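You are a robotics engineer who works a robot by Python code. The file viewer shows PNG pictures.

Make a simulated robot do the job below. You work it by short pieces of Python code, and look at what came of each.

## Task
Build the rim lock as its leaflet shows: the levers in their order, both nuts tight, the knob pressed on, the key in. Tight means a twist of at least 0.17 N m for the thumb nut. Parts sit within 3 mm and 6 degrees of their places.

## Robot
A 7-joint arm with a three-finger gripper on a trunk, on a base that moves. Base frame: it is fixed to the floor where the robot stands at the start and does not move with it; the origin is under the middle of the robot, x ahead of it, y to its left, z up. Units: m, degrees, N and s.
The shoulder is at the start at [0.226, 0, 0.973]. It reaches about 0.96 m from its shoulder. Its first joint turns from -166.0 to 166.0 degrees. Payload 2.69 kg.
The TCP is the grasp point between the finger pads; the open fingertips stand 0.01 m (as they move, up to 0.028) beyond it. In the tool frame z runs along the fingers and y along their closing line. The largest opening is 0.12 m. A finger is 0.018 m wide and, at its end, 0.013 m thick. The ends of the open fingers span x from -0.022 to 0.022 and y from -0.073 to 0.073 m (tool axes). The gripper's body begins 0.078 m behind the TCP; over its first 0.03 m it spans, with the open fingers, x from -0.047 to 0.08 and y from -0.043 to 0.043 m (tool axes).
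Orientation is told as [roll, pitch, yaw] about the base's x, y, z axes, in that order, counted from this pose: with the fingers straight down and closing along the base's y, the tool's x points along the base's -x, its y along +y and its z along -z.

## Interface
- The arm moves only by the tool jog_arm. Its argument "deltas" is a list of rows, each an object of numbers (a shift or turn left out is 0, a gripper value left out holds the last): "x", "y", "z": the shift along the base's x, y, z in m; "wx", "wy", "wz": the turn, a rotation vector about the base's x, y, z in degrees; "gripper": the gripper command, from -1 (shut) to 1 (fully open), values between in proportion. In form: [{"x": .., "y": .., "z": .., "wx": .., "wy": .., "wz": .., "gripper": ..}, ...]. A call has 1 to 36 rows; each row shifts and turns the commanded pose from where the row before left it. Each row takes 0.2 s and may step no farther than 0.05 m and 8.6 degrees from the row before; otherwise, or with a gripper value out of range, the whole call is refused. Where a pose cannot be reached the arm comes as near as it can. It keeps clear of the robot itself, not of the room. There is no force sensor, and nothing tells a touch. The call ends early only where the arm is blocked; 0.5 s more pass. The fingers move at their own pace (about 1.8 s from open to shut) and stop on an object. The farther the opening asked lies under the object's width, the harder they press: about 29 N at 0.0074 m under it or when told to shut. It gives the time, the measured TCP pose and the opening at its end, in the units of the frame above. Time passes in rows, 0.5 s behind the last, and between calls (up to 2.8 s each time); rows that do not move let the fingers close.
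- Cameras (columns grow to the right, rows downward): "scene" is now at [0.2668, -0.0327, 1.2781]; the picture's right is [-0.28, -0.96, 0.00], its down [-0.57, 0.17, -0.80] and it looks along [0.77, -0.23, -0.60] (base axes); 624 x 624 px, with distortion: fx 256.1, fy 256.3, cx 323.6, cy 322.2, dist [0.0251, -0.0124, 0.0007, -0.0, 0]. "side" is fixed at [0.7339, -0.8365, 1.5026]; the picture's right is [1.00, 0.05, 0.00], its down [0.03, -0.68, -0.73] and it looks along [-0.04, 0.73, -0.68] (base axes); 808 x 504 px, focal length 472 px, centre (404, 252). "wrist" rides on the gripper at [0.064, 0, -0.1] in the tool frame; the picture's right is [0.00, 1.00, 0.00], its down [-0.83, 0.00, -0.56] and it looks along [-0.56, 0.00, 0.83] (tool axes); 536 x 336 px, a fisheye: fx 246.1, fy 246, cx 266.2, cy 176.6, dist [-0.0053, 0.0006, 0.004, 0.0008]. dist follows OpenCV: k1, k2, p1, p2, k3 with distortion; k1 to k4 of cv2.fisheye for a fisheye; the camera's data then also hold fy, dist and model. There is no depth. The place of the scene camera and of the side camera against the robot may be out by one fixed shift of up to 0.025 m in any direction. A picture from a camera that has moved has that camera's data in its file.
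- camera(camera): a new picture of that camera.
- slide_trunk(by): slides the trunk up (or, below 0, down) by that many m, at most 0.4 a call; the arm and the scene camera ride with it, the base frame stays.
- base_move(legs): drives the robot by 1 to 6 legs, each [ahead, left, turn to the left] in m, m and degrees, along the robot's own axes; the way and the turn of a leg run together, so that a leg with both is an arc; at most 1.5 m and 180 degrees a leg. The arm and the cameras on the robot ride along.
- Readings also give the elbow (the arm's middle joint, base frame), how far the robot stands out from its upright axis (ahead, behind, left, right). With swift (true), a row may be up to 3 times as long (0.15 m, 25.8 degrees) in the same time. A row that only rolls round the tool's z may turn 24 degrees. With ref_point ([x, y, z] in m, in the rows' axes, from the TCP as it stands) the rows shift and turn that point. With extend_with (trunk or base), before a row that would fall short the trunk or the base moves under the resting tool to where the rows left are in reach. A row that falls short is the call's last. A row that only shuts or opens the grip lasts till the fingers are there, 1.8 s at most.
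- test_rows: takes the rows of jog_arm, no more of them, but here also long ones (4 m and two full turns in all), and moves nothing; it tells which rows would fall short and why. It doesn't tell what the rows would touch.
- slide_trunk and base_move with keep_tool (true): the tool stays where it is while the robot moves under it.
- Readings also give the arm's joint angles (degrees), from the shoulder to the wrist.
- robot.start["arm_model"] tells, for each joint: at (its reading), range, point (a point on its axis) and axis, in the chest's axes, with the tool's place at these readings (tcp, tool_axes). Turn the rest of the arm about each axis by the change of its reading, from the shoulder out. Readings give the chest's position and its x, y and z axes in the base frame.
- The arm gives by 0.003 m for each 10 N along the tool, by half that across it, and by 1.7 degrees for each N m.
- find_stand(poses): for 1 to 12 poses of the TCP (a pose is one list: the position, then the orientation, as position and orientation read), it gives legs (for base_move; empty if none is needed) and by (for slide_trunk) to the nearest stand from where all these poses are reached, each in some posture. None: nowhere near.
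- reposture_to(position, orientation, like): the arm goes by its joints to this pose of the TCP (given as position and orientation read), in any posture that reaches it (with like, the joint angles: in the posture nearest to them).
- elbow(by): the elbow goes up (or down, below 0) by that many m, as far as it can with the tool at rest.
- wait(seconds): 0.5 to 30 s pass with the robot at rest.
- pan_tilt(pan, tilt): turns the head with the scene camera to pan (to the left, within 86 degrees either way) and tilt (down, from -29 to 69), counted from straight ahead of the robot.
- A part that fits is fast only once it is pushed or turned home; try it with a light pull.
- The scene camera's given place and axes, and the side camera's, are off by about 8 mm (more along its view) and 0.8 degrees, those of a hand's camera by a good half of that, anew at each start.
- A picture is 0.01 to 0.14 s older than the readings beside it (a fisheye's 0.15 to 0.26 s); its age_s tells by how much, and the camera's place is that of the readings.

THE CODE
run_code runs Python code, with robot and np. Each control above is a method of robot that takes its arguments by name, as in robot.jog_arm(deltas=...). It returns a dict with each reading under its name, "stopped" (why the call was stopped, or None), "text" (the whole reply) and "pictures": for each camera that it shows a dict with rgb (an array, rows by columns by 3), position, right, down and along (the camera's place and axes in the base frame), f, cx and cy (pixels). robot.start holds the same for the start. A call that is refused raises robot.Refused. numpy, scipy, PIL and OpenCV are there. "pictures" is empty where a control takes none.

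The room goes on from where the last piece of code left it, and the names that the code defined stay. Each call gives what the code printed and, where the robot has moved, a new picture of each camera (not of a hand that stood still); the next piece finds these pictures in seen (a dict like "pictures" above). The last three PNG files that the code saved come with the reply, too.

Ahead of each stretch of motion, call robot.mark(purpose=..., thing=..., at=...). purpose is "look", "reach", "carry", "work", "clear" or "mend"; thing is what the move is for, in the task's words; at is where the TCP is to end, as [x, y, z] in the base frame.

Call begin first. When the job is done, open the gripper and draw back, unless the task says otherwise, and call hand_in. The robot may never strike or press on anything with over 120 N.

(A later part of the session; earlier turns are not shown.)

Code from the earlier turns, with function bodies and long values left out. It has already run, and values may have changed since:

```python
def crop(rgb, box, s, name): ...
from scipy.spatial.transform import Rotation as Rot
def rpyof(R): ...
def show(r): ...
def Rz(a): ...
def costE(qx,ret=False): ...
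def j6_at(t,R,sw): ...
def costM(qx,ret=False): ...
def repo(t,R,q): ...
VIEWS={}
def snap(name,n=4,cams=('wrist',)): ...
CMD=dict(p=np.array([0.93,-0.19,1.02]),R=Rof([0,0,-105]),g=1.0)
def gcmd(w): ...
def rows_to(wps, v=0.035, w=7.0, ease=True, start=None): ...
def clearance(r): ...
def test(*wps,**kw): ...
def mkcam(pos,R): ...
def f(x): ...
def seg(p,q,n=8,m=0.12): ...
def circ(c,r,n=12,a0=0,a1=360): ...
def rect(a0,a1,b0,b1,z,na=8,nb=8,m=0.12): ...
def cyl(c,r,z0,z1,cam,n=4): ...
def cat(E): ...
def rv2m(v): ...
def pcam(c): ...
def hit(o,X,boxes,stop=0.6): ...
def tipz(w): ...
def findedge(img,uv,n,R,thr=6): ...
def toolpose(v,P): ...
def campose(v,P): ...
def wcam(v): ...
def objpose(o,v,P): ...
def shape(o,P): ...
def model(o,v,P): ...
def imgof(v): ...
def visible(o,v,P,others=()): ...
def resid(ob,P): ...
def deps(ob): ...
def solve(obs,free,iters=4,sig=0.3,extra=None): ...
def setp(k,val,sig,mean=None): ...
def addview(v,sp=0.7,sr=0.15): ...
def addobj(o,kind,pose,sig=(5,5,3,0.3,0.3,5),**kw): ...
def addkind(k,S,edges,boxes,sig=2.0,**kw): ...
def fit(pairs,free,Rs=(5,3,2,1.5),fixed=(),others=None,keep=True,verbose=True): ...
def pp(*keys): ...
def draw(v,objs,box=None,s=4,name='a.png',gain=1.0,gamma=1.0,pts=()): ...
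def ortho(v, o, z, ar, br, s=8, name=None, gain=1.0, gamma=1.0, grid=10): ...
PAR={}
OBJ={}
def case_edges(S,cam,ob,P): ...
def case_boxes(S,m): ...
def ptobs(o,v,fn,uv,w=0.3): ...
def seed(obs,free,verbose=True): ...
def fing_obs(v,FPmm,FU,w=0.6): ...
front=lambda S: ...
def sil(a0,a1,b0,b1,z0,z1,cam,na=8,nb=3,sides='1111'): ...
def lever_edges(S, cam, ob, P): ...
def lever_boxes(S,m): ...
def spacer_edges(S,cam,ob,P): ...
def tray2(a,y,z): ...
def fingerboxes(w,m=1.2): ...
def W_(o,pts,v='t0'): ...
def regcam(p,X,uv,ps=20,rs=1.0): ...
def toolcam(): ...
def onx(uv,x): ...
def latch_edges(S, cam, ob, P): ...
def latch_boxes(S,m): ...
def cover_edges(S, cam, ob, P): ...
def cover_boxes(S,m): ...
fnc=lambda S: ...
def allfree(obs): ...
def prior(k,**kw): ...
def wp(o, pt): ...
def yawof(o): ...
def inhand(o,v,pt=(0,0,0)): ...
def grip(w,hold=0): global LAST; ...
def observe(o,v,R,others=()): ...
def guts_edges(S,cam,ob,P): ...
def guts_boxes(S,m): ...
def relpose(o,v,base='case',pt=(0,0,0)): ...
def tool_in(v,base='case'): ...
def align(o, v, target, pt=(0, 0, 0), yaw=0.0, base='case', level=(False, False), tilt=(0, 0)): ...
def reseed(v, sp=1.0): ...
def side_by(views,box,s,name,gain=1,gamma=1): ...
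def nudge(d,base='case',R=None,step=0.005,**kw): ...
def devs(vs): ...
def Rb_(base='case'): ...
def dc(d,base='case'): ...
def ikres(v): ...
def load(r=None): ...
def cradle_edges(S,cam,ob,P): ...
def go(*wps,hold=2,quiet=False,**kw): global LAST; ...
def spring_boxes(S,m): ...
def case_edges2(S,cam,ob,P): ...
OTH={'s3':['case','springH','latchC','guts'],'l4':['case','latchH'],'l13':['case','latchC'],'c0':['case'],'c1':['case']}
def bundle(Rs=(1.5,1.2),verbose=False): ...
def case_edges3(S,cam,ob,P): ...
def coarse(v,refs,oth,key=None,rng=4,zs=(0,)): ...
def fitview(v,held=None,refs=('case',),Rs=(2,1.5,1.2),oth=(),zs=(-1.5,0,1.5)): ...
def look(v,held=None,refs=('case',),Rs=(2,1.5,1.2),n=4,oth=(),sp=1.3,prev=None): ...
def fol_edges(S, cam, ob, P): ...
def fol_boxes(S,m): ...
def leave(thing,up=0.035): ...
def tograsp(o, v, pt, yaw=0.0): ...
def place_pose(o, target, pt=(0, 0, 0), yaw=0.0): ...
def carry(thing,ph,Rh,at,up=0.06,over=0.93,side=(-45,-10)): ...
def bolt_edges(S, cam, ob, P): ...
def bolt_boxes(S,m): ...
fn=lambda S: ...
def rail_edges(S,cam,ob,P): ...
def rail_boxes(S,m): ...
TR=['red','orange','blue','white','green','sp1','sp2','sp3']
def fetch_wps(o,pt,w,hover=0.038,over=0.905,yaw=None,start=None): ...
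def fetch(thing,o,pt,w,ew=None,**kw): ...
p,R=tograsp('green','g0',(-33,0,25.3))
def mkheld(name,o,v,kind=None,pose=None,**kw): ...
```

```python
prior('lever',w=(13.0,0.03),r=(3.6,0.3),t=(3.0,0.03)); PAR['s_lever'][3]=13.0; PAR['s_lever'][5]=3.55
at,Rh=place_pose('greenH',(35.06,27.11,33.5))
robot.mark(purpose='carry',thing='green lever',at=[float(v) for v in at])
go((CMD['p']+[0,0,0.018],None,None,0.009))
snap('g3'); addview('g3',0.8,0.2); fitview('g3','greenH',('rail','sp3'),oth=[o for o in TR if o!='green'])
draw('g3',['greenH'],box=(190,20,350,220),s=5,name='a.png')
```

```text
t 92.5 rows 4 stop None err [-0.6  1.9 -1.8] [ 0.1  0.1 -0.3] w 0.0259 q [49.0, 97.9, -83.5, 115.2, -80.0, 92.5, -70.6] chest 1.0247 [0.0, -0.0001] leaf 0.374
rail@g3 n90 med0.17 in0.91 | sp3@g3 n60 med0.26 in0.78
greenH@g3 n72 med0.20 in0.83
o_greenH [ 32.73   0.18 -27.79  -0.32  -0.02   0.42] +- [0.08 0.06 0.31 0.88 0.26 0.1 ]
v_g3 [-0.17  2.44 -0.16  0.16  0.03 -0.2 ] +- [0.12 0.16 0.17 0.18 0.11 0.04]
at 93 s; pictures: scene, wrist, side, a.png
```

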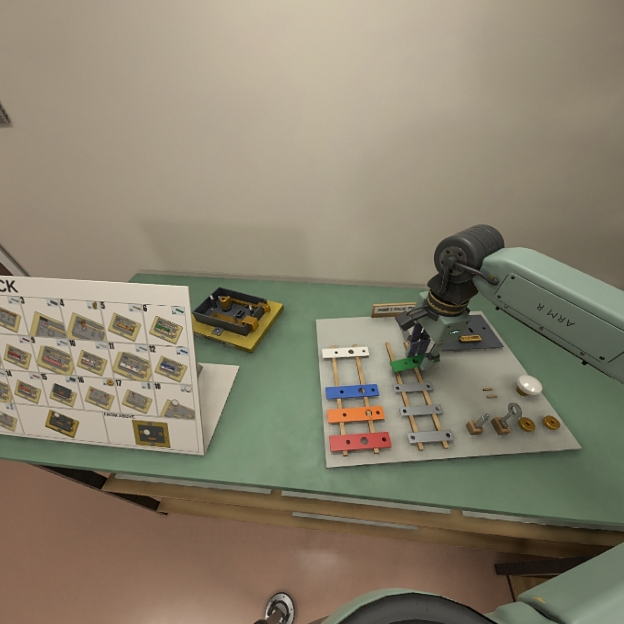

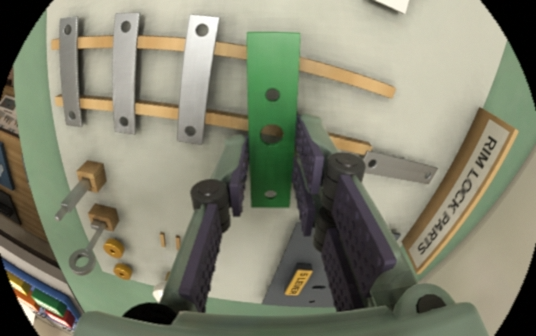

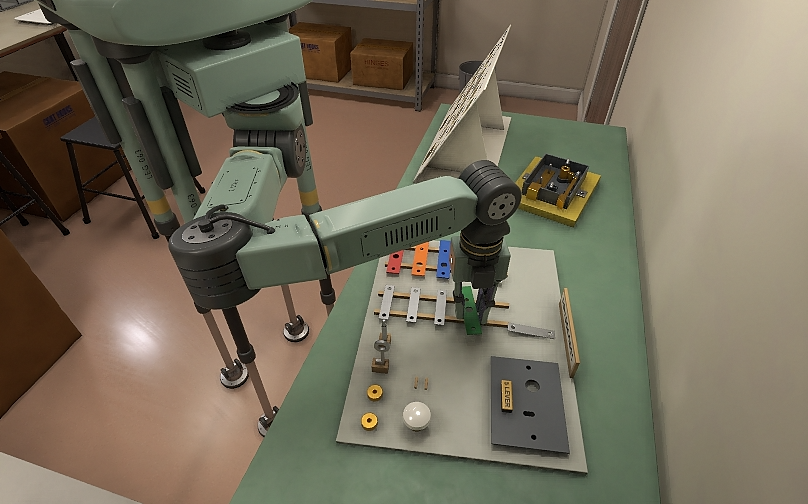

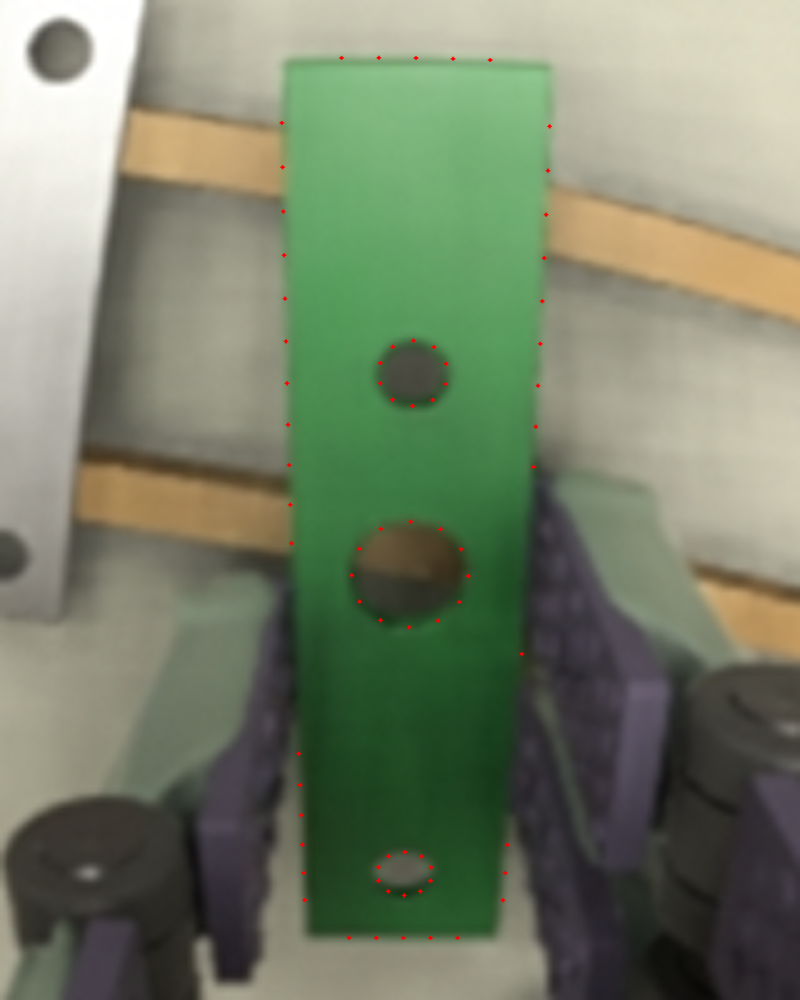

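```python
def carry2(thing,ph,Rh,at,over=0.918,lift=True,ew=None,mark=True):
    if mark: robot.mark(purpose='carry',thing=thing,at=[float(v) for v in at])
    p0=CMD['p'].copy(); d=ph-p0; L=np.linalg.norm(d[:2]); y1=rpyof(Rh)[2]; y0=rpyof(CMD['R'])[2]; dy=(y1-y0+180)%360-180
    W=[(p0+[0,0,0.015],None,None,0.015)] if lift else []
    p1=p0+d*(0.025/L); p1[2]=p0[2]+(0.04 if lift else 0.025); W.append((p1,None,None,0.04))
    p2=p0+d*0.5; p2[2]=over; W.append((p2,y0+dy*0.5,None,0.047))
    p3=p0+d*(1-0.04/L); p3[2]=over; W.append((p3,y0+dy*0.95,None,0.047))
    p4=p0+d*(1-0.006/L); p4[2]=(over+ph[2])/2+0.003; W+=[(p4,Rh,None,0.04),(ph,None,None,0.02)]
    return go(*W,**({'extend_with':ew} if ew else {}))
INC=['latchC','springC','folC','boltC']
ph,Rh=place_pose('greenH',(35.06,27.11,40)); 
carry2('green lever',ph,Rh,at,lift=False,mark=False)
look('g4','greenH',('case','guts'),oth=INC)
print(relpose('greenH','g4'),relpose('greenH','g4',pt=(-65,0,0))[0],tool_in('g4'),load())
draw('g4',['case','guts','greenH','boltC'],box=(150,0,410,240),s=4,name='a.png')
```

```text
t 95.8 rows 16 stop None err [ 1.   3.3 -4. ] [-0.   0.1 -0.1] w 0.0259 q [-24.0, 104.6, -94.7, 72.3, -74.6, 90.2, -5.4] chest 1.0263 [0.0001, 0.0] leaf 0.132
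case@g4 n111 med0.10 in0.93 | guts@g4 n57 med0.16 in0.95
greenH@g4 n72 med0.16 in0.93
o_greenH [ 32.82   0.17 -27.46  -0.38   0.32   0.18] +- [0.09 0.05 0.28 0.89 0.25 0.08]
v_g4 [ 0.45  2.62 -2.96 -0.05  0.07 -0.22] +- [0.08 0.1  0.1  0.09 0.07 0.06]
(array([36.43, 27.33, 37.72]), array([-0.36,  0.44, -0.45])) [-28.57  27.84  38.23] (array([ 3.67, 27.51, 65.25]), array([ 0.02,  0.13, -0.63])) -0.0
at 96 s; pictures: scene, wrist, side, a.png
```

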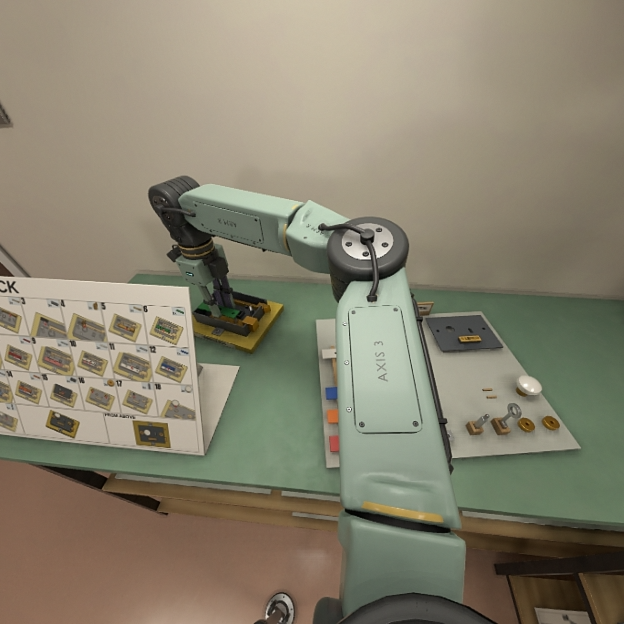

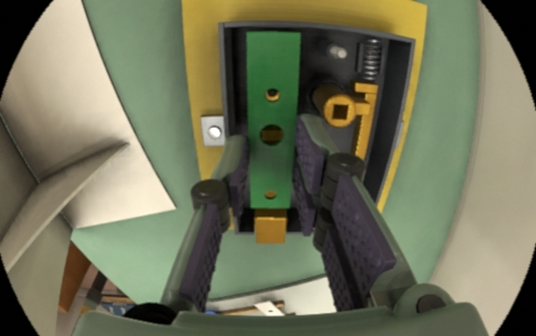

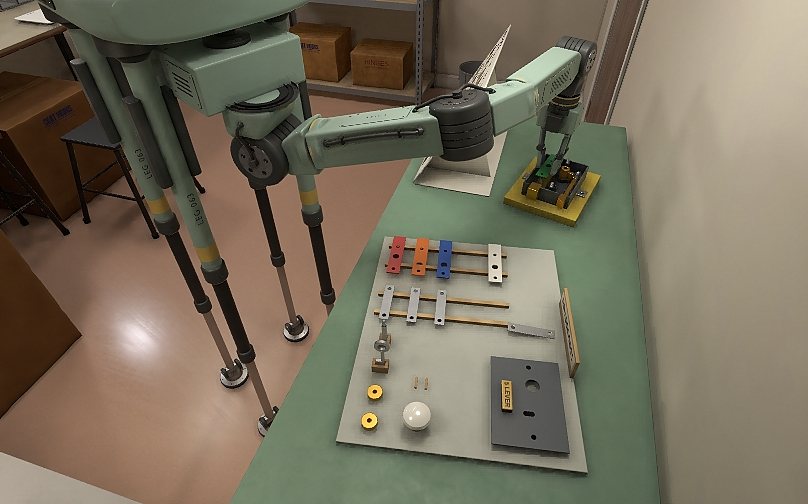

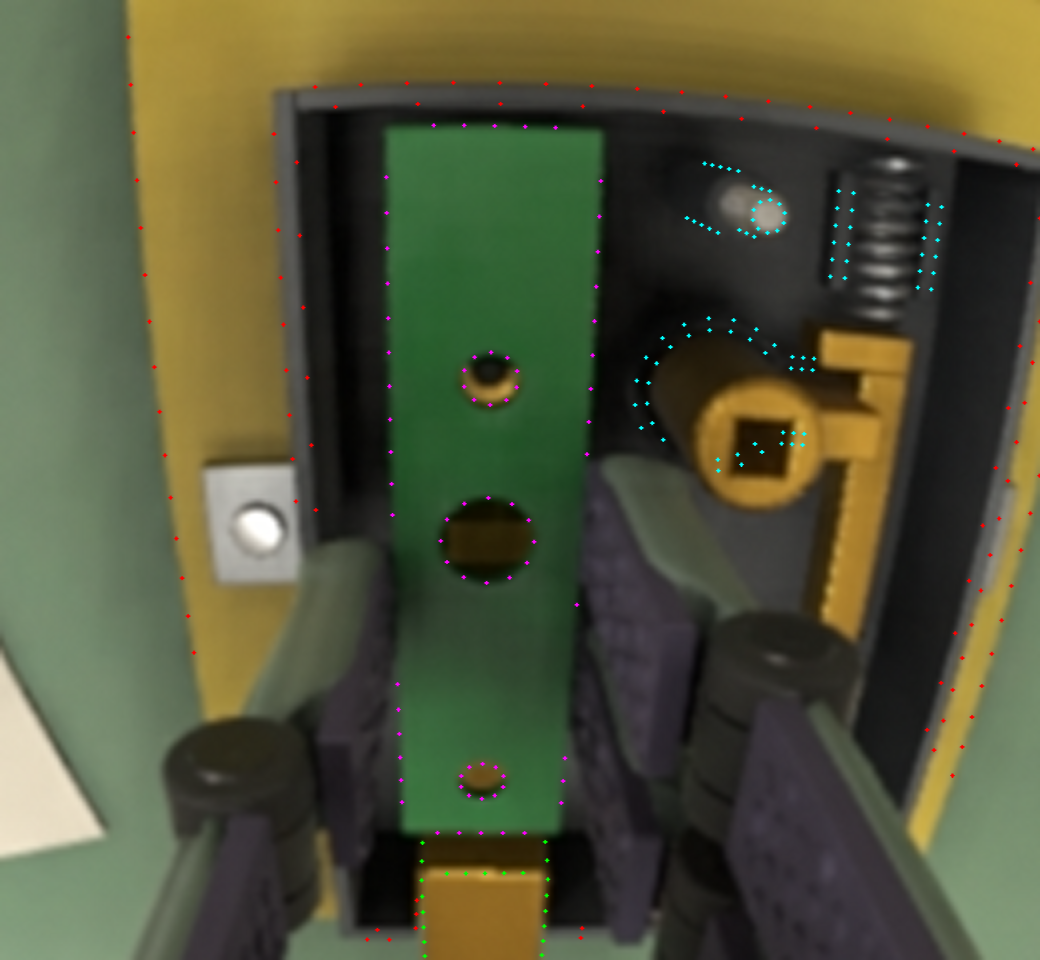

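```python
p,R=align('greenH','g4',(35.06,27.05,33.7),yaw=0.05); print((p-CMD['p'])*1000)
go((p,R,None,0.005))
look('g5','greenH',('case','guts'),oth=INC,sp=0.8)
print(relpose('greenH','g5'),relpose('greenH','g5',pt=(-65,0,0))[0],tool_in('g5'),load())
draw('g5',['greenH'],box=(220,60,330,220),s=6,name='a.png',gamma=0.7)
```

```text
[-0.1751 -1.4681 -4.0248]
t 96.5 rows 3 stop None err [ 0.3  1.4 -2.5] [-0.   0.1 -0.1] w 0.0259 q [-23.6, 104.4, -94.7, 72.8, -74.8, 89.9, -5.9] chest 1.0263 [0.0, 0.0] leaf 0.132
case@g5 n109 med0.10 in1.00 | guts@g5 n59 med0.17 in0.93
greenH@g5 n72 med0.14 in0.96
o_greenH [ 32.76   0.15 -27.47  -0.37   0.23   0.18] +- [0.09 0.05 0.29 0.89 0.25 0.08]
v_g5 [ 0.54  1.14 -2.41 -0.04  0.05 -0.17] +- [0.08 0.09 0.09 0.08 0.07 0.05]
(array([33.76, 26.25, 34.25]), array([-0.36,  0.34,  0.1 ])) [-31.24  26.14  34.63] (array([ 1.05, 26.15, 61.78]), array([ 0.01,  0.1 , -0.08])) 2.4
at 97 s; pictures: scene, wrist, side, a.png
```

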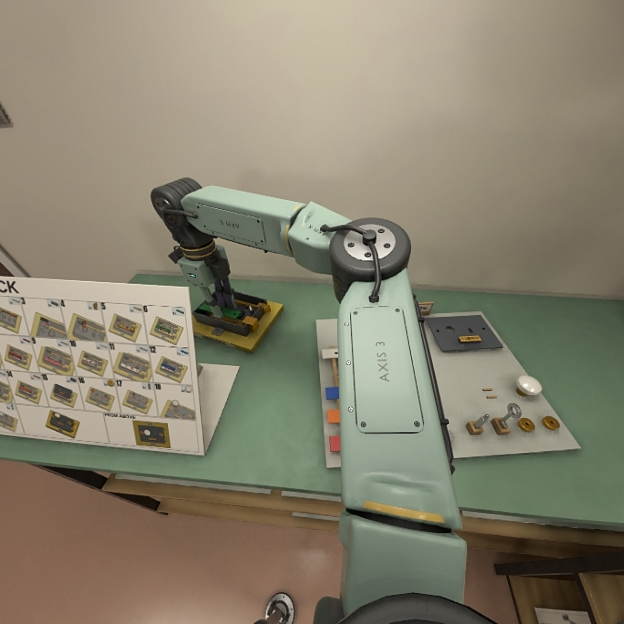

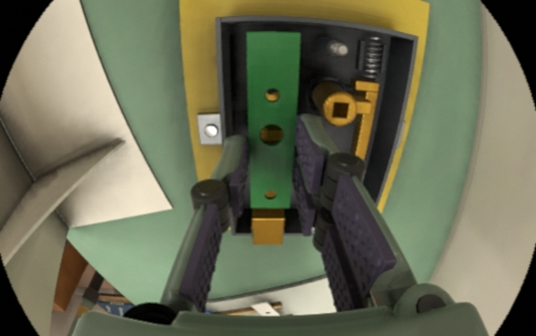

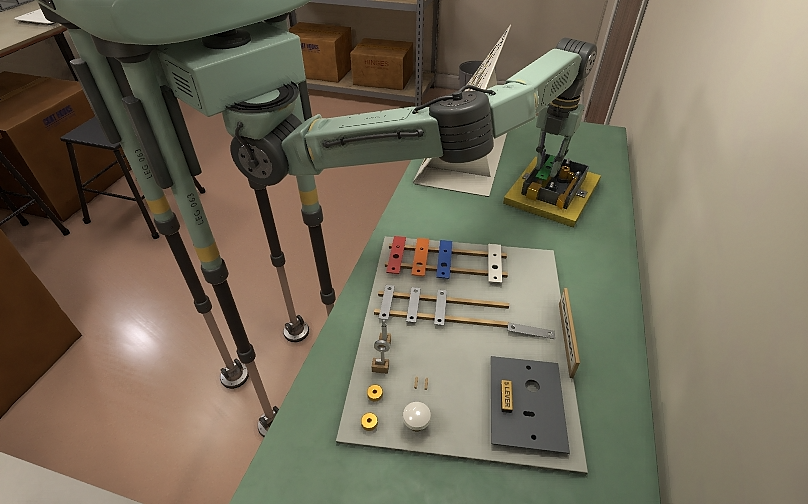

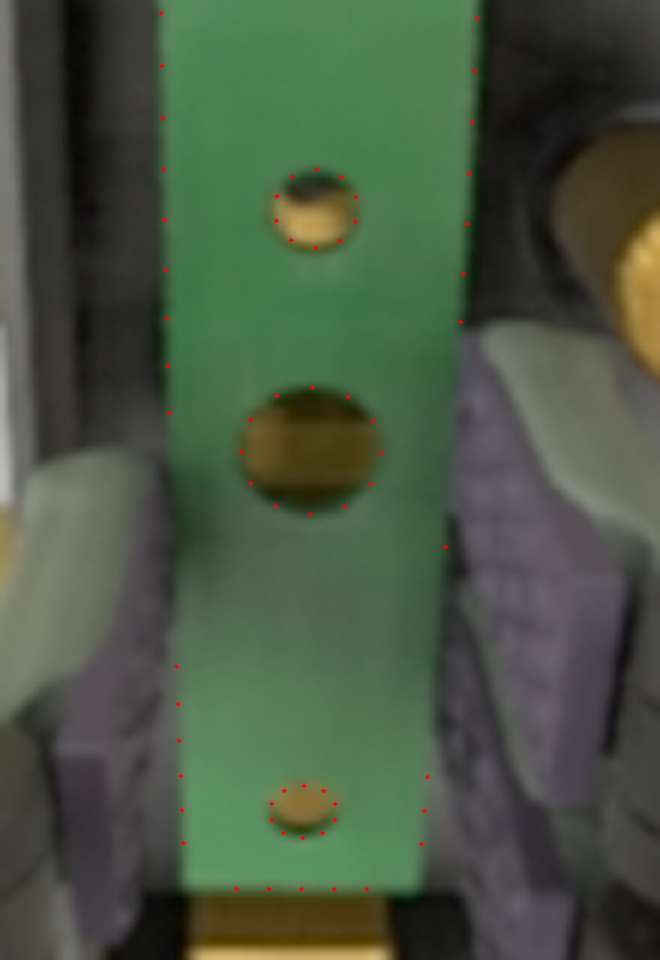

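```python
p,R=align('greenH','g5',(35.06,27.05,33.7),yaw=None); print((p-CMD['p'])*1000)
go((p,None,None,0.005))
look('g6','greenH',('case','guts'),oth=INC,sp=0.8)
print(relpose('greenH','g6'),relpose('greenH','g6',pt=(-65,0,0))[0],tool_in('g6'),load())
draw('g6',['greenH'],box=(220,60,330,220),s=6,name='a.png',gamma=0.7)
```

```text
[-0.0619  1.5235 -0.5482]
t 97.2 rows 3 stop None err [-1.5  2.8 -1.9] [-0.   0.1 -0.1] w 0.0259 q [-23.7, 104.4, -94.7, 72.8, -74.8, 89.9, -5.6] chest 1.0263 [0.0, 0.0] leaf 0.132
case@g6 n109 med0.09 in0.98 | guts@g6 n57 med0.13 in0.98
greenH@g6 n72 med0.20 in0.89
o_greenH [ 32.76   0.17 -27.48  -0.37   0.29   0.21] +- [0.09 0.05 0.29 0.88 0.24 0.09]
v_g6 [-0.01  1.38 -2.34 -0.02  0.13 -0.12] +- [0.07 0.09 0.09 0.08 0.07 0.05]
(array([34.99, 27.74, 33.75]), array([-0.28,  0.42,  0.17])) [-30.01  27.55  34.22] (array([ 2.29, 27.55, 61.3 ]), array([ 0.09,  0.13, -0.04])) 2.4
at 97 s; pictures: scene, wrist, side, a.png
```

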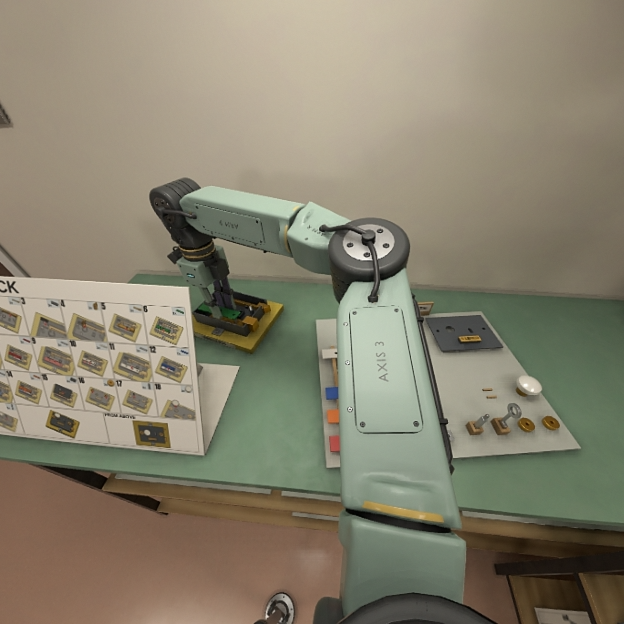

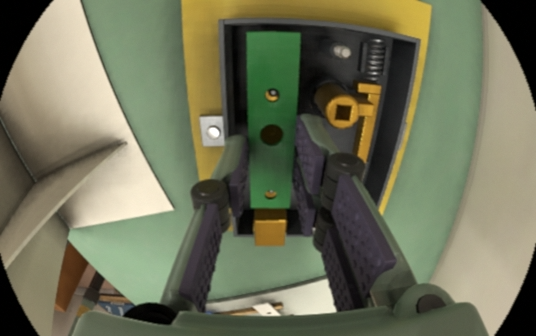

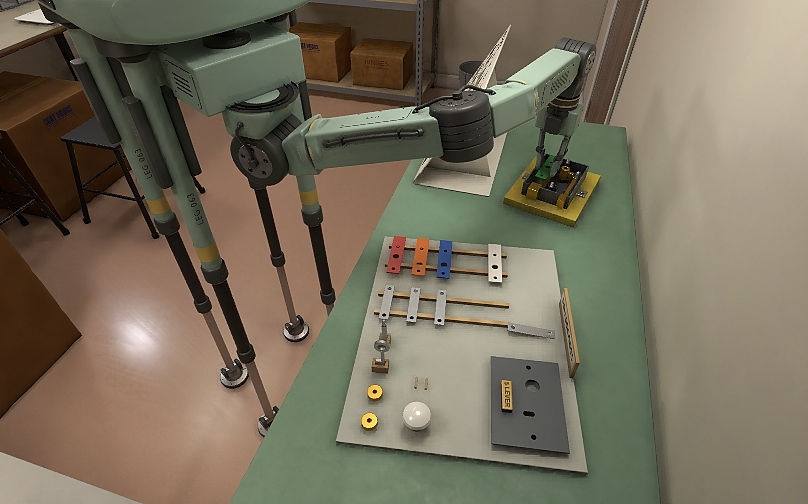

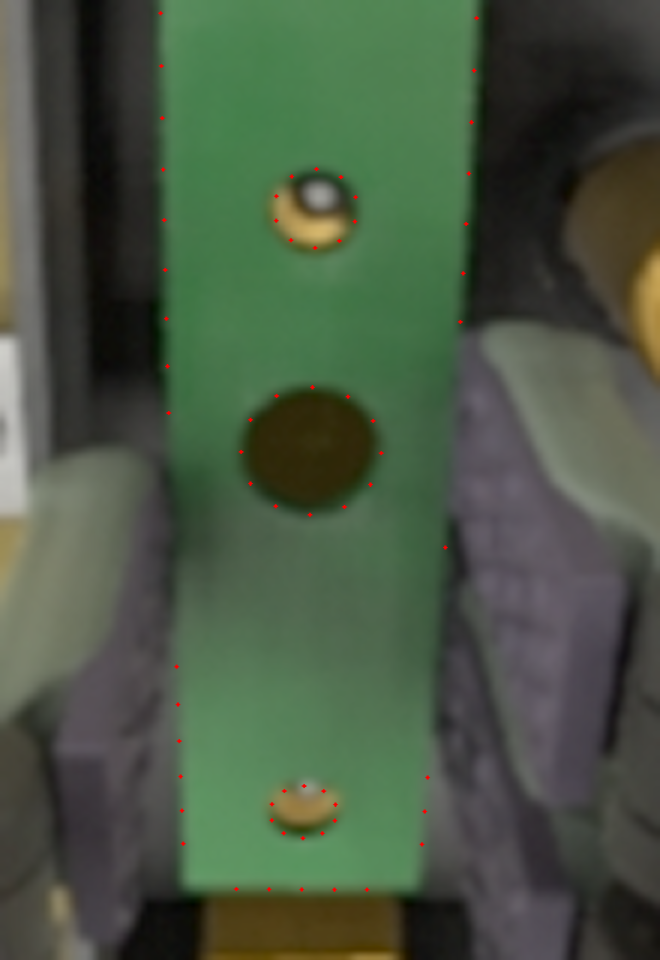

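```python
def release(thing,w,hold=1):
    robot.mark(purpose='clear',thing=thing,at=[float(v) for v in CMD['p']]); return grip(w,hold=hold)
def incase(name,src,v,z,oth,sig=(0.5,0.5,4,1,1,0.5)):
    ob=dict(OBJ[src]); k=ob.pop('kind'); ob.pop('held',None); ob['on']='case'; ob['fm']=0.5; ob['thr']=3
    addobj(name,k,(35.06,27.05,z,0,0,0),sig,**ob)
    look(v,None,('case','guts'),oth=list(oth)+[name],sp=0.8)
    fit([(name,v)],['o_'+name],Rs=(3,2,1.2),others={v:[]},keep=False); pp('o_'+name)
    print(relpose(name,v)[0],relpose(name,v,pt=(-65,0,0))[0],tool_in(v),load())
    draw(v,[name],box=(200,0,350,240),s=4,name='a.png',gamma=0.7)
release('green lever',0.0295)
incase('greenC','greenH','g7',7.6,INC)
```

```text
t 97.8 grip 0.0296 None err [-1.4  2.7 -1.8]
case@g7 n111 med0.08 in0.97 | guts@g7 n76 med0.12 in0.99
v_g7 [ 0.03  1.43 -2.06 -0.02  0.11 -0.15] +- [0.07 0.08 0.08 0.08 0.06 0.05]
greenC@g7 n82 med0.14 in0.84
o_greenC [35.33 26.84  8.63 -0.13  1.55 -0.4 ] +- [0.14 0.08 0.59 0.96 0.49 0.12]
[35.33 26.84  8.63] [-29.64  27.3   10.39] (array([ 2.36, 27.53, 61.58]), array([ 0.07,  0.12, -0.07])) 2.4
at 98 s; pictures: scene, wrist, side, a.png
```

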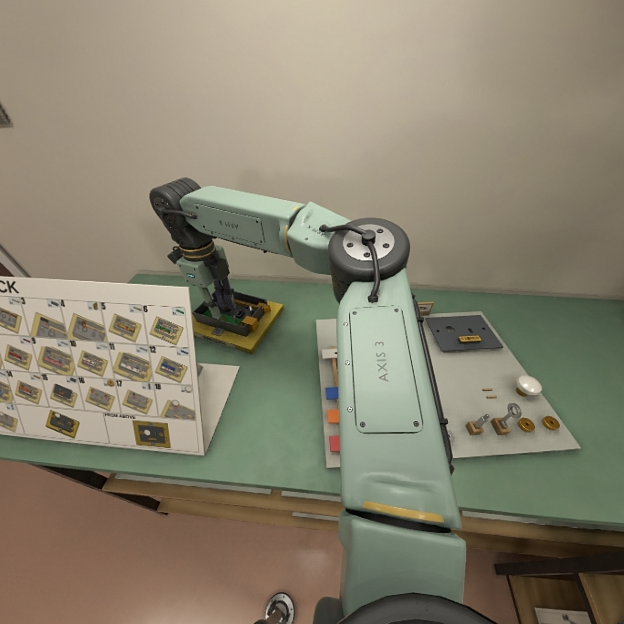

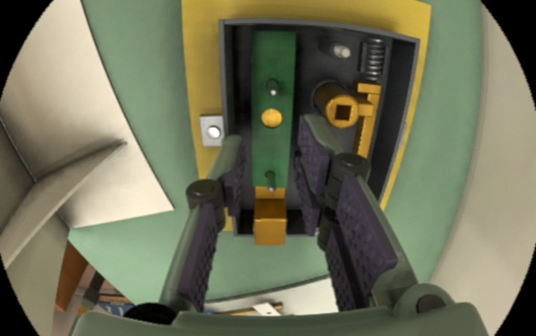

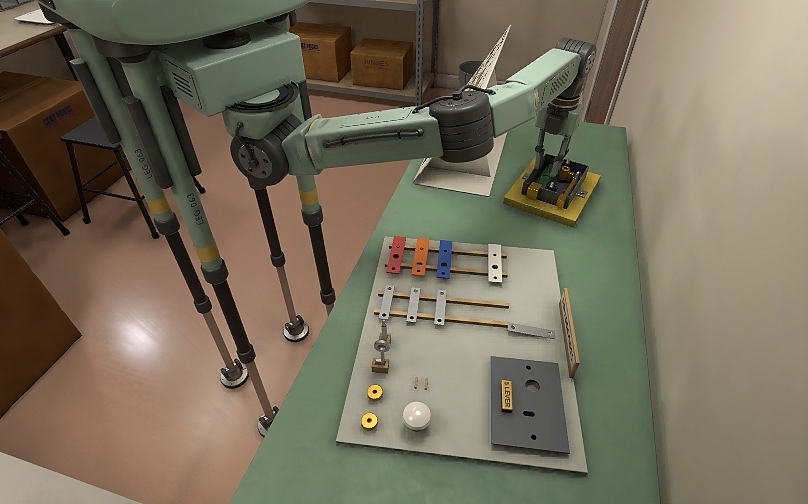

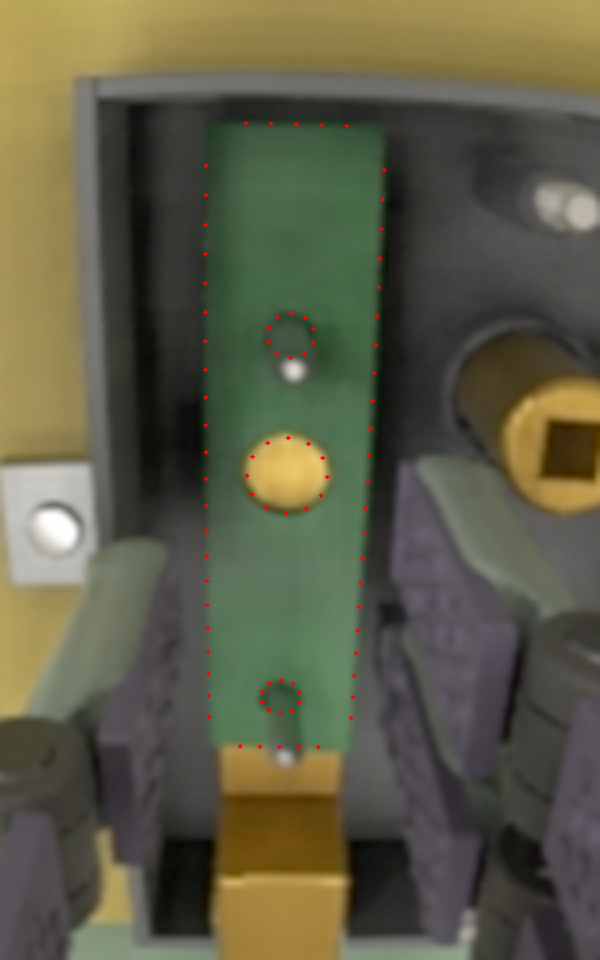

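```python
INC.append('greenC'); TR.remove('green')
def leave2(thing,up=0.03):
    robot.mark(purpose='clear',thing=thing,at=[float(v) for v in CMD['p']+[0,0,up]])
    go((CMD['p']+[0,0,up*0.45],None,None,0.02),(CMD['p']+[-0.003,-0.006,up],None,None,0.035),ease=False,hold=0,quiet=True)
leave2('green lever')
fetch('spacer','sp3',(-32.5,0,0),0.026,over=0.90)
look('p0',None,('rail',),oth=TR)
fit([('sp3','p0')],['o_sp3'],Rs=(3,2,1.2),others=OTH); pp('o_sp3')
print(tool_in('p0','sp3'),tool_in('p0','rail'),load())
draw('p0',['rail','sp3','sp2'],box=(110,0,430,300),s=3,name='a.png')
```

```text
t 101.9 rows 16 stop None err [-1.5  1.8 -3. ] [0.2 0.2 0.2] w 0.0258 q [54.8, 96.9, -82.8, 127.0, -79.9, 91.6, -53.5] chest 1.0261 [0.0, 0.0] leaf 0.376
rail@p0 n105 med0.11 in1.00
v_p0 [-0.93  3.21 -3.19  0.15  0.17  0.12] +- [0.35 0.11 0.24 0.12 0.11 0.05]
sp3@p0 n59 med0.20 in0.69
o_sp3 [ 793.98 -231.22  817.1    -0.     -0.03   85.47] +- [0.06 0.18 0.45 0.15 0.15 0.15]
(array([-31.39,   0.82,  36.22]), array([ 0.19, -0.11,  0.17])) (array([-31.27,   1.17,  38.59]), array([ 0.23, -0.17, -0.08])) 2.4
at 102 s; pictures: scene, wrist, side, a.png
```

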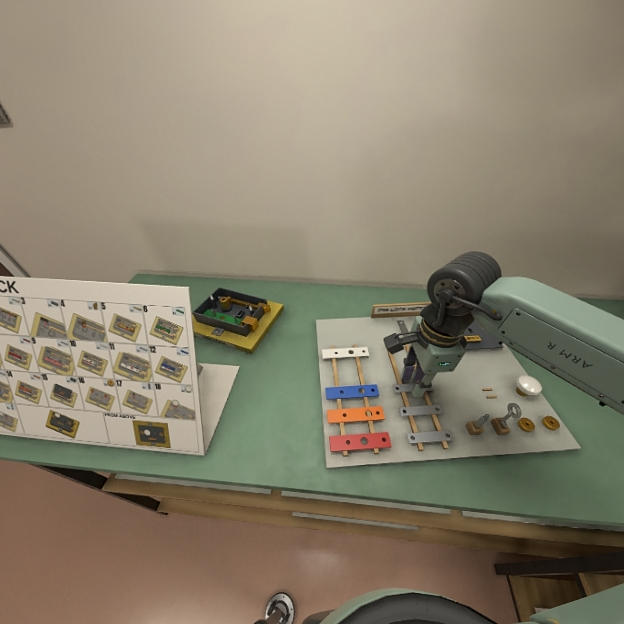

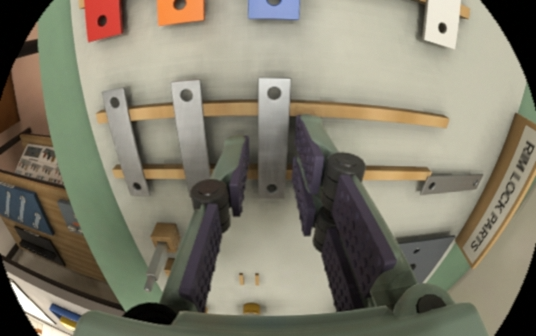

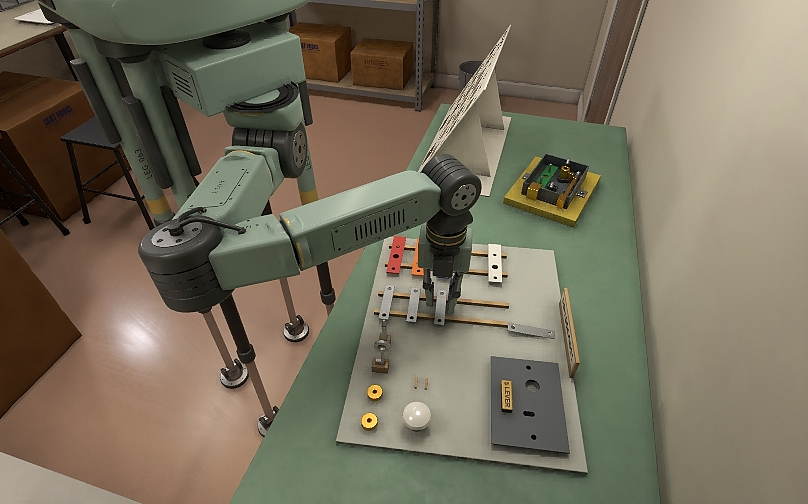

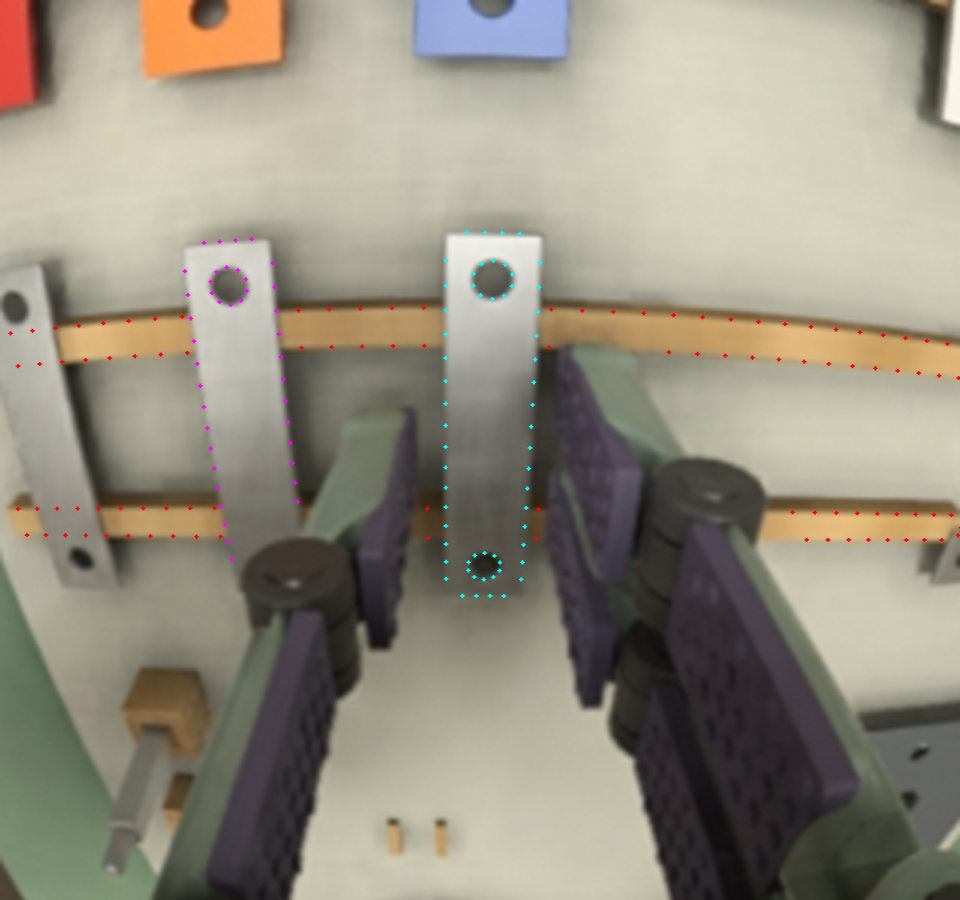

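```python
p,R=tograsp('sp3','p0',(-32.5,0,26.3)); print((p-CMD['p'])*1000)
go((p,R,None,0.006))
look('p1',None,('rail',),oth=TR,sp=1.0)
print(tool_in('p1','sp3'),tool_in('p1','rail'),load())
```

```text
[ 0.7322 -1.1626 -9.9183]
t 102.8 rows 4 stop None err [-0.3  2.6 -2.2] [0.1 0.1 0.2] w 0.0258 q [54.7, 96.4, -84.0, 127.0, -81.3, 90.9, -53.5] chest 1.0263 [-0.0004, 0.0002] leaf 0.376
rail@p1 n103 med0.13 in0.97
v_p1 [-0.42  3.89 -1.23  0.03  0.16  0.29] +- [0.35 0.1  0.22 0.12 0.1  0.05]
(array([-31.78,  -0.46,  28.26]), array([0.17, 0.01, 0.17])) (array([-31.65,  -0.1 ,  30.63]), array([ 0.21, -0.05, -0.08])) 11.8
at 103 s; pictures: scene, wrist, side
```

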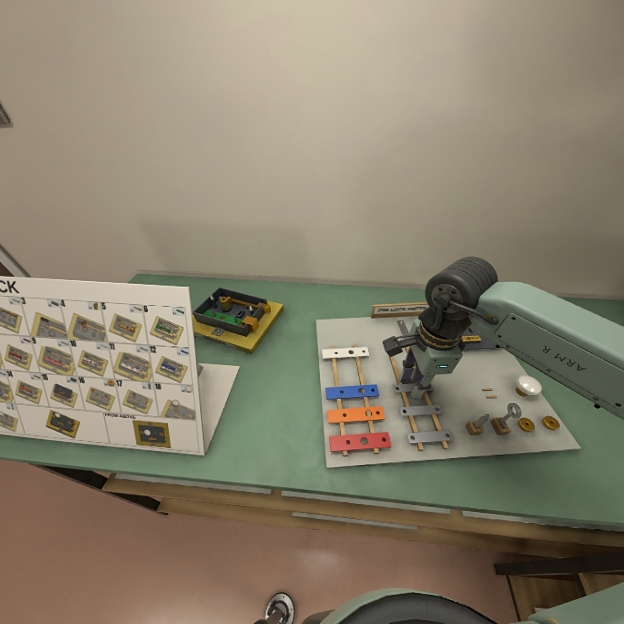

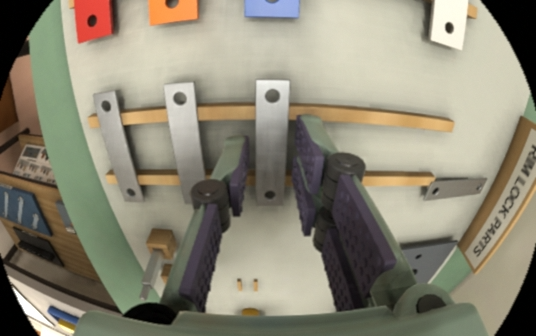

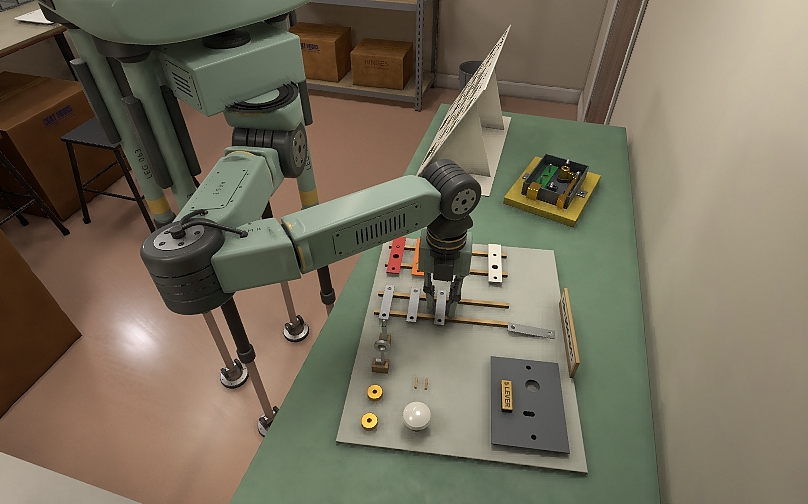

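```python
r=go((CMD['p']+[0,0,0.0009]+dc((0,0.4,0),'sp3'),None,gcmd(0.012),0.005),hold=3)
snap('p2'); addview('p2',0.8,0.2); fitview('p2',None,('rail',),oth=TR)
mkheld('spH','sp3','p2'); print(tool_in('p2','rail'),load())
draw('p2',['spH'],box=(200,60,340,220),s=6,name='a.png')
```

```text
t 104.2 rows 4 stop None err [-0.8  3.  -1.5] [-0.  -0.1 -0.1] w 0.0116 q [54.8, 96.5, -83.8, 127.1, -81.2, 90.9, -53.1] chest 1.0261 [-0.0002, 0.0001] leaf 0.376
rail@p2 n104 med0.14 in0.99
v_p2 [ 0.03  2.72 -1.47  0.07  0.1  -0.19] +- [0.38 0.1  0.23 0.13 0.11 0.06]
spH@p2 n35 med0.13 in0.83
o_spH [ 32.66  -0.39 -28.99  -0.03   0.04  -0.07] +- [0.18 0.07 0.55 0.98 0.38 0.22]
(array([-32.78,  -0.24,  31.28]), array([ 0.15, -0.09, -0.56])) 7.1
at 104 s; pictures: scene, wrist, side, a.png
```

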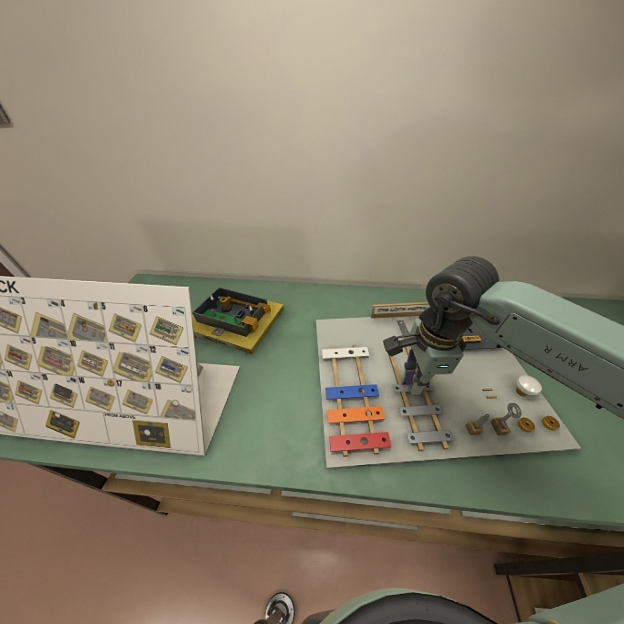

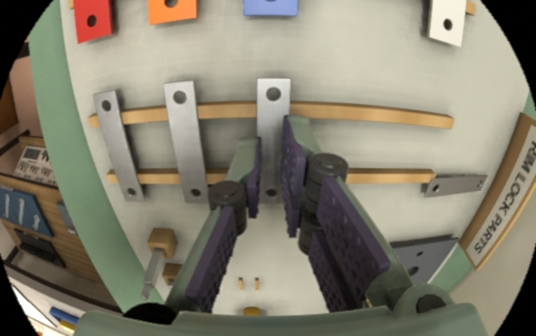

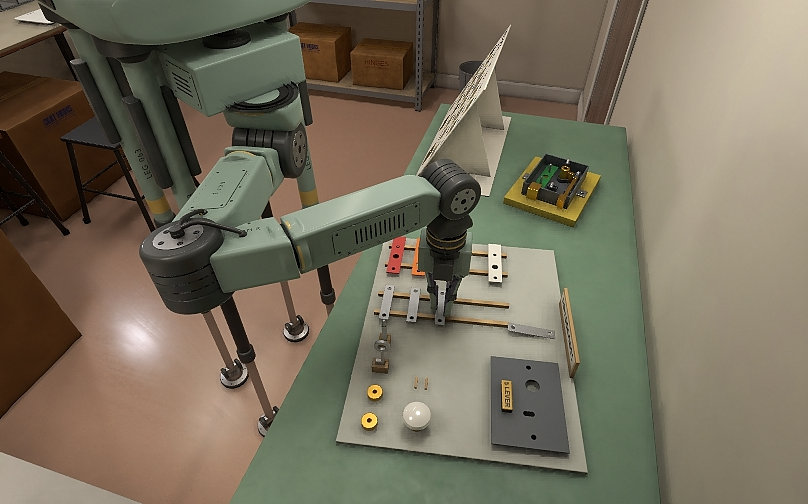

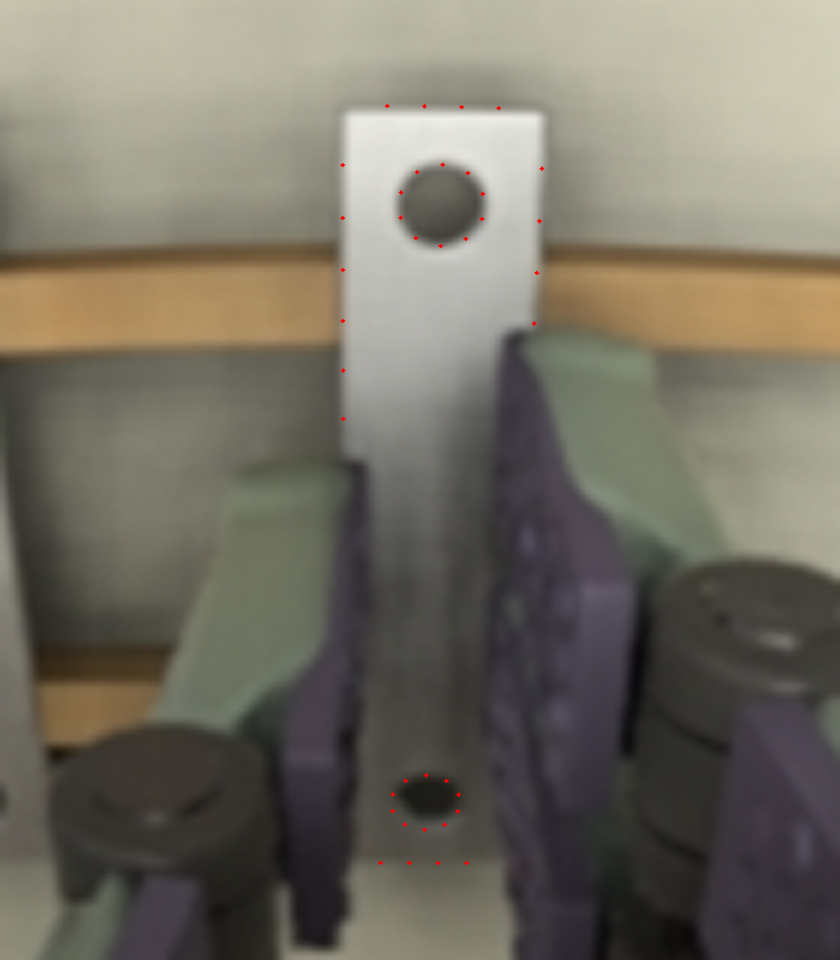

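```python
print([(w,round(tipz(w),2)) for w in (12,17,26,34,60,75,82,86,90,92,96,120)])
print(robot.start['arm_model'] if False else [(j['at'],j['range']) for j in robot.start['arm_model']['joints']] if 'joints' in robot.start['arm_model'] else robot.start['arm_model'])
c=wp('sp3',(-32.5,0,0))-np.array([0,0.0025,-0.002])
W=[(CMD['p']+[0,0,0.010],None,None,0.01),(c+[0,0,0.040],yawof('sp3')-90,gcmd(0.092),0.03)]
test(*W)
pc=wp('case',(2.5,27.1,70))
test(*(W+[(pc+[0,0,0.02],yawof('case')-90,None,0.047),(pc-[0,0,0.035],None,None,0.03)]))
```

```text
[(12, 26.95), (17, 27.36), (26, 27.9), (34, 28.05), (60, 26.65), (75, 23.82), (82, 22.51), (86, 21.75), (90, 21.0), (92, 20.27), (96, 18.8), (120, 10.0)]
{'at': [-4.44, 112.58, 51.98, 114.09, 51.29, 111.22, 54.97], 'range': [[-164.0, 164.0], [-66.0, 124.0], [-147.0, 147.0], [2.0, 147.0], [-164.0, 164.0], [-115.0, 115.0], [-172.0, 172.0]], 'point': [[0.1, 0.0, 0.1], [0.1, 0.0, 0.0], [0.1994, 0.0077, 0.0415], [0.4252, -0.0026, 0.1583], [0.3907, -0.0998, 0.2206], [0.2597, -0.2865, 0.3093], [0.2596, -0.2866, 0.2393]], 'axis': [[0.0, 0.0, -1.0], [0.0775, -0.997, 0.0], [0.9206, 0.0715, 0.384], [0.3493, -0.5906, -0.7274], [-0.5353, -0.763, 0.3624], [0.8186, -0.5744, -0.0002], [-0.0004, -0.0002, -1.0]], 'slides': [False, False, False, False, False, False, False], 'tcp': [0.2596, -0.2866, 0.0739], 'tool_axes': [[-1.0, 0.0005, 0.0004], [0.0005, 1.0, -0.0002], [-0.0004, -0.0002, -1.0]]}
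every row is in reach
every row is in reach
at 104 s; pictures: scene, wrist, side
```

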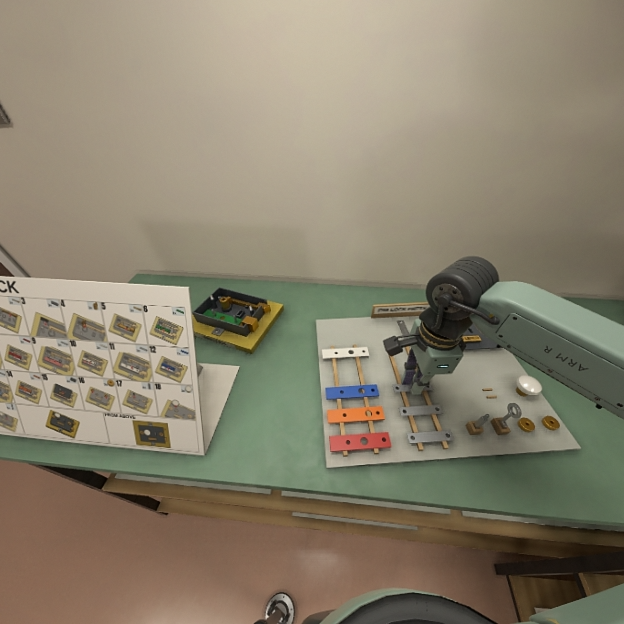

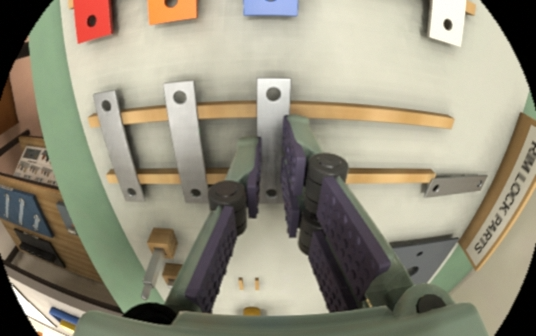

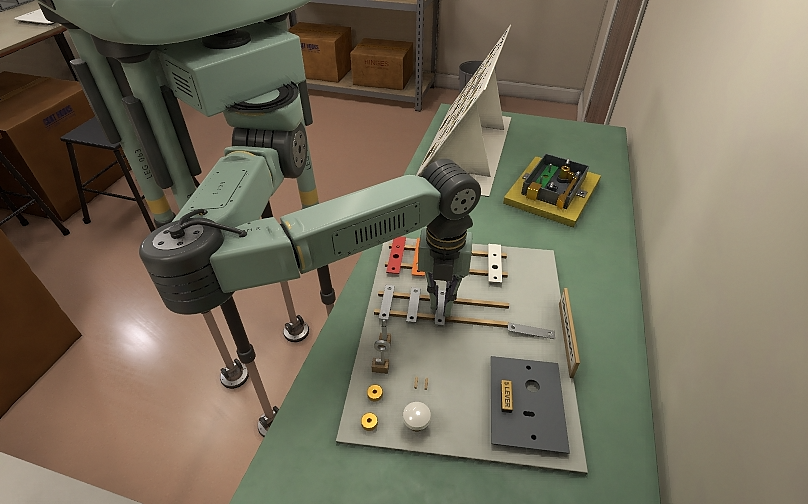

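```python
c=wp('sp3',(-32.5,0,0))
robot.mark(purpose='mend',thing='spacer',at=[float(v) for v in c+[0,0,0.02]])
p1=CMD['p']+[0,0,0.008]
go((p1,None,None,0.008),(p1,yawof('sp3')-90,gcmd(0.092)),hold=4)
look('p3',None,('rail',),oth=TR,sp=1.5)
fit([('sp3','p3')],['o_sp3'],Rs=(3,2,1.2),others=OTH); pp('o_sp3')
print(tool_in('p3','sp3'),tool_in('p3','rail'),load())
draw('p3',['rail','sp3','sp2'],box=(110,0,430,300),s=3,name='a.png')
snap('p3',4,('side','scene'))
crop(VIEWS['p3_scene']['rgb'],(360,300,490,430),7,'b.png')
```

```text
t 106.3 rows 10 stop None err [ 0.5  2.6 -2.9] [-0.3 -0.3  0.1] w 0.0916 q [55.5, 104.8, -86.6, 126.9, -76.4, 83.8, 34.8] chest 1.0261 [0.0, 0.0] leaf 0.376
rail@p3 n157 med0.10 in0.97
v_p3 [ 0.15  1.96 -1.7   0.1  -0.26  0.2 ] +- [1.5  0.13 0.16 0.07 0.08 0.03]
sp3@p3 n59 med0.18 in0.71
o_sp3 [ 793.67 -231.29  816.68   -0.02   -0.01   85.79] +- [0.2  0.09 0.33 0.15 0.15 0.16]
(array([-33.58,  -0.91,  37.09]), array([  0.12,  -0.23, -90.11])) (array([-33.54,  -0.42,  39.06]), array([  0.15,  -0.21, -90.05])) 2.4
at 106 s; pictures: scene, wrist, side, a.png, b.png
```

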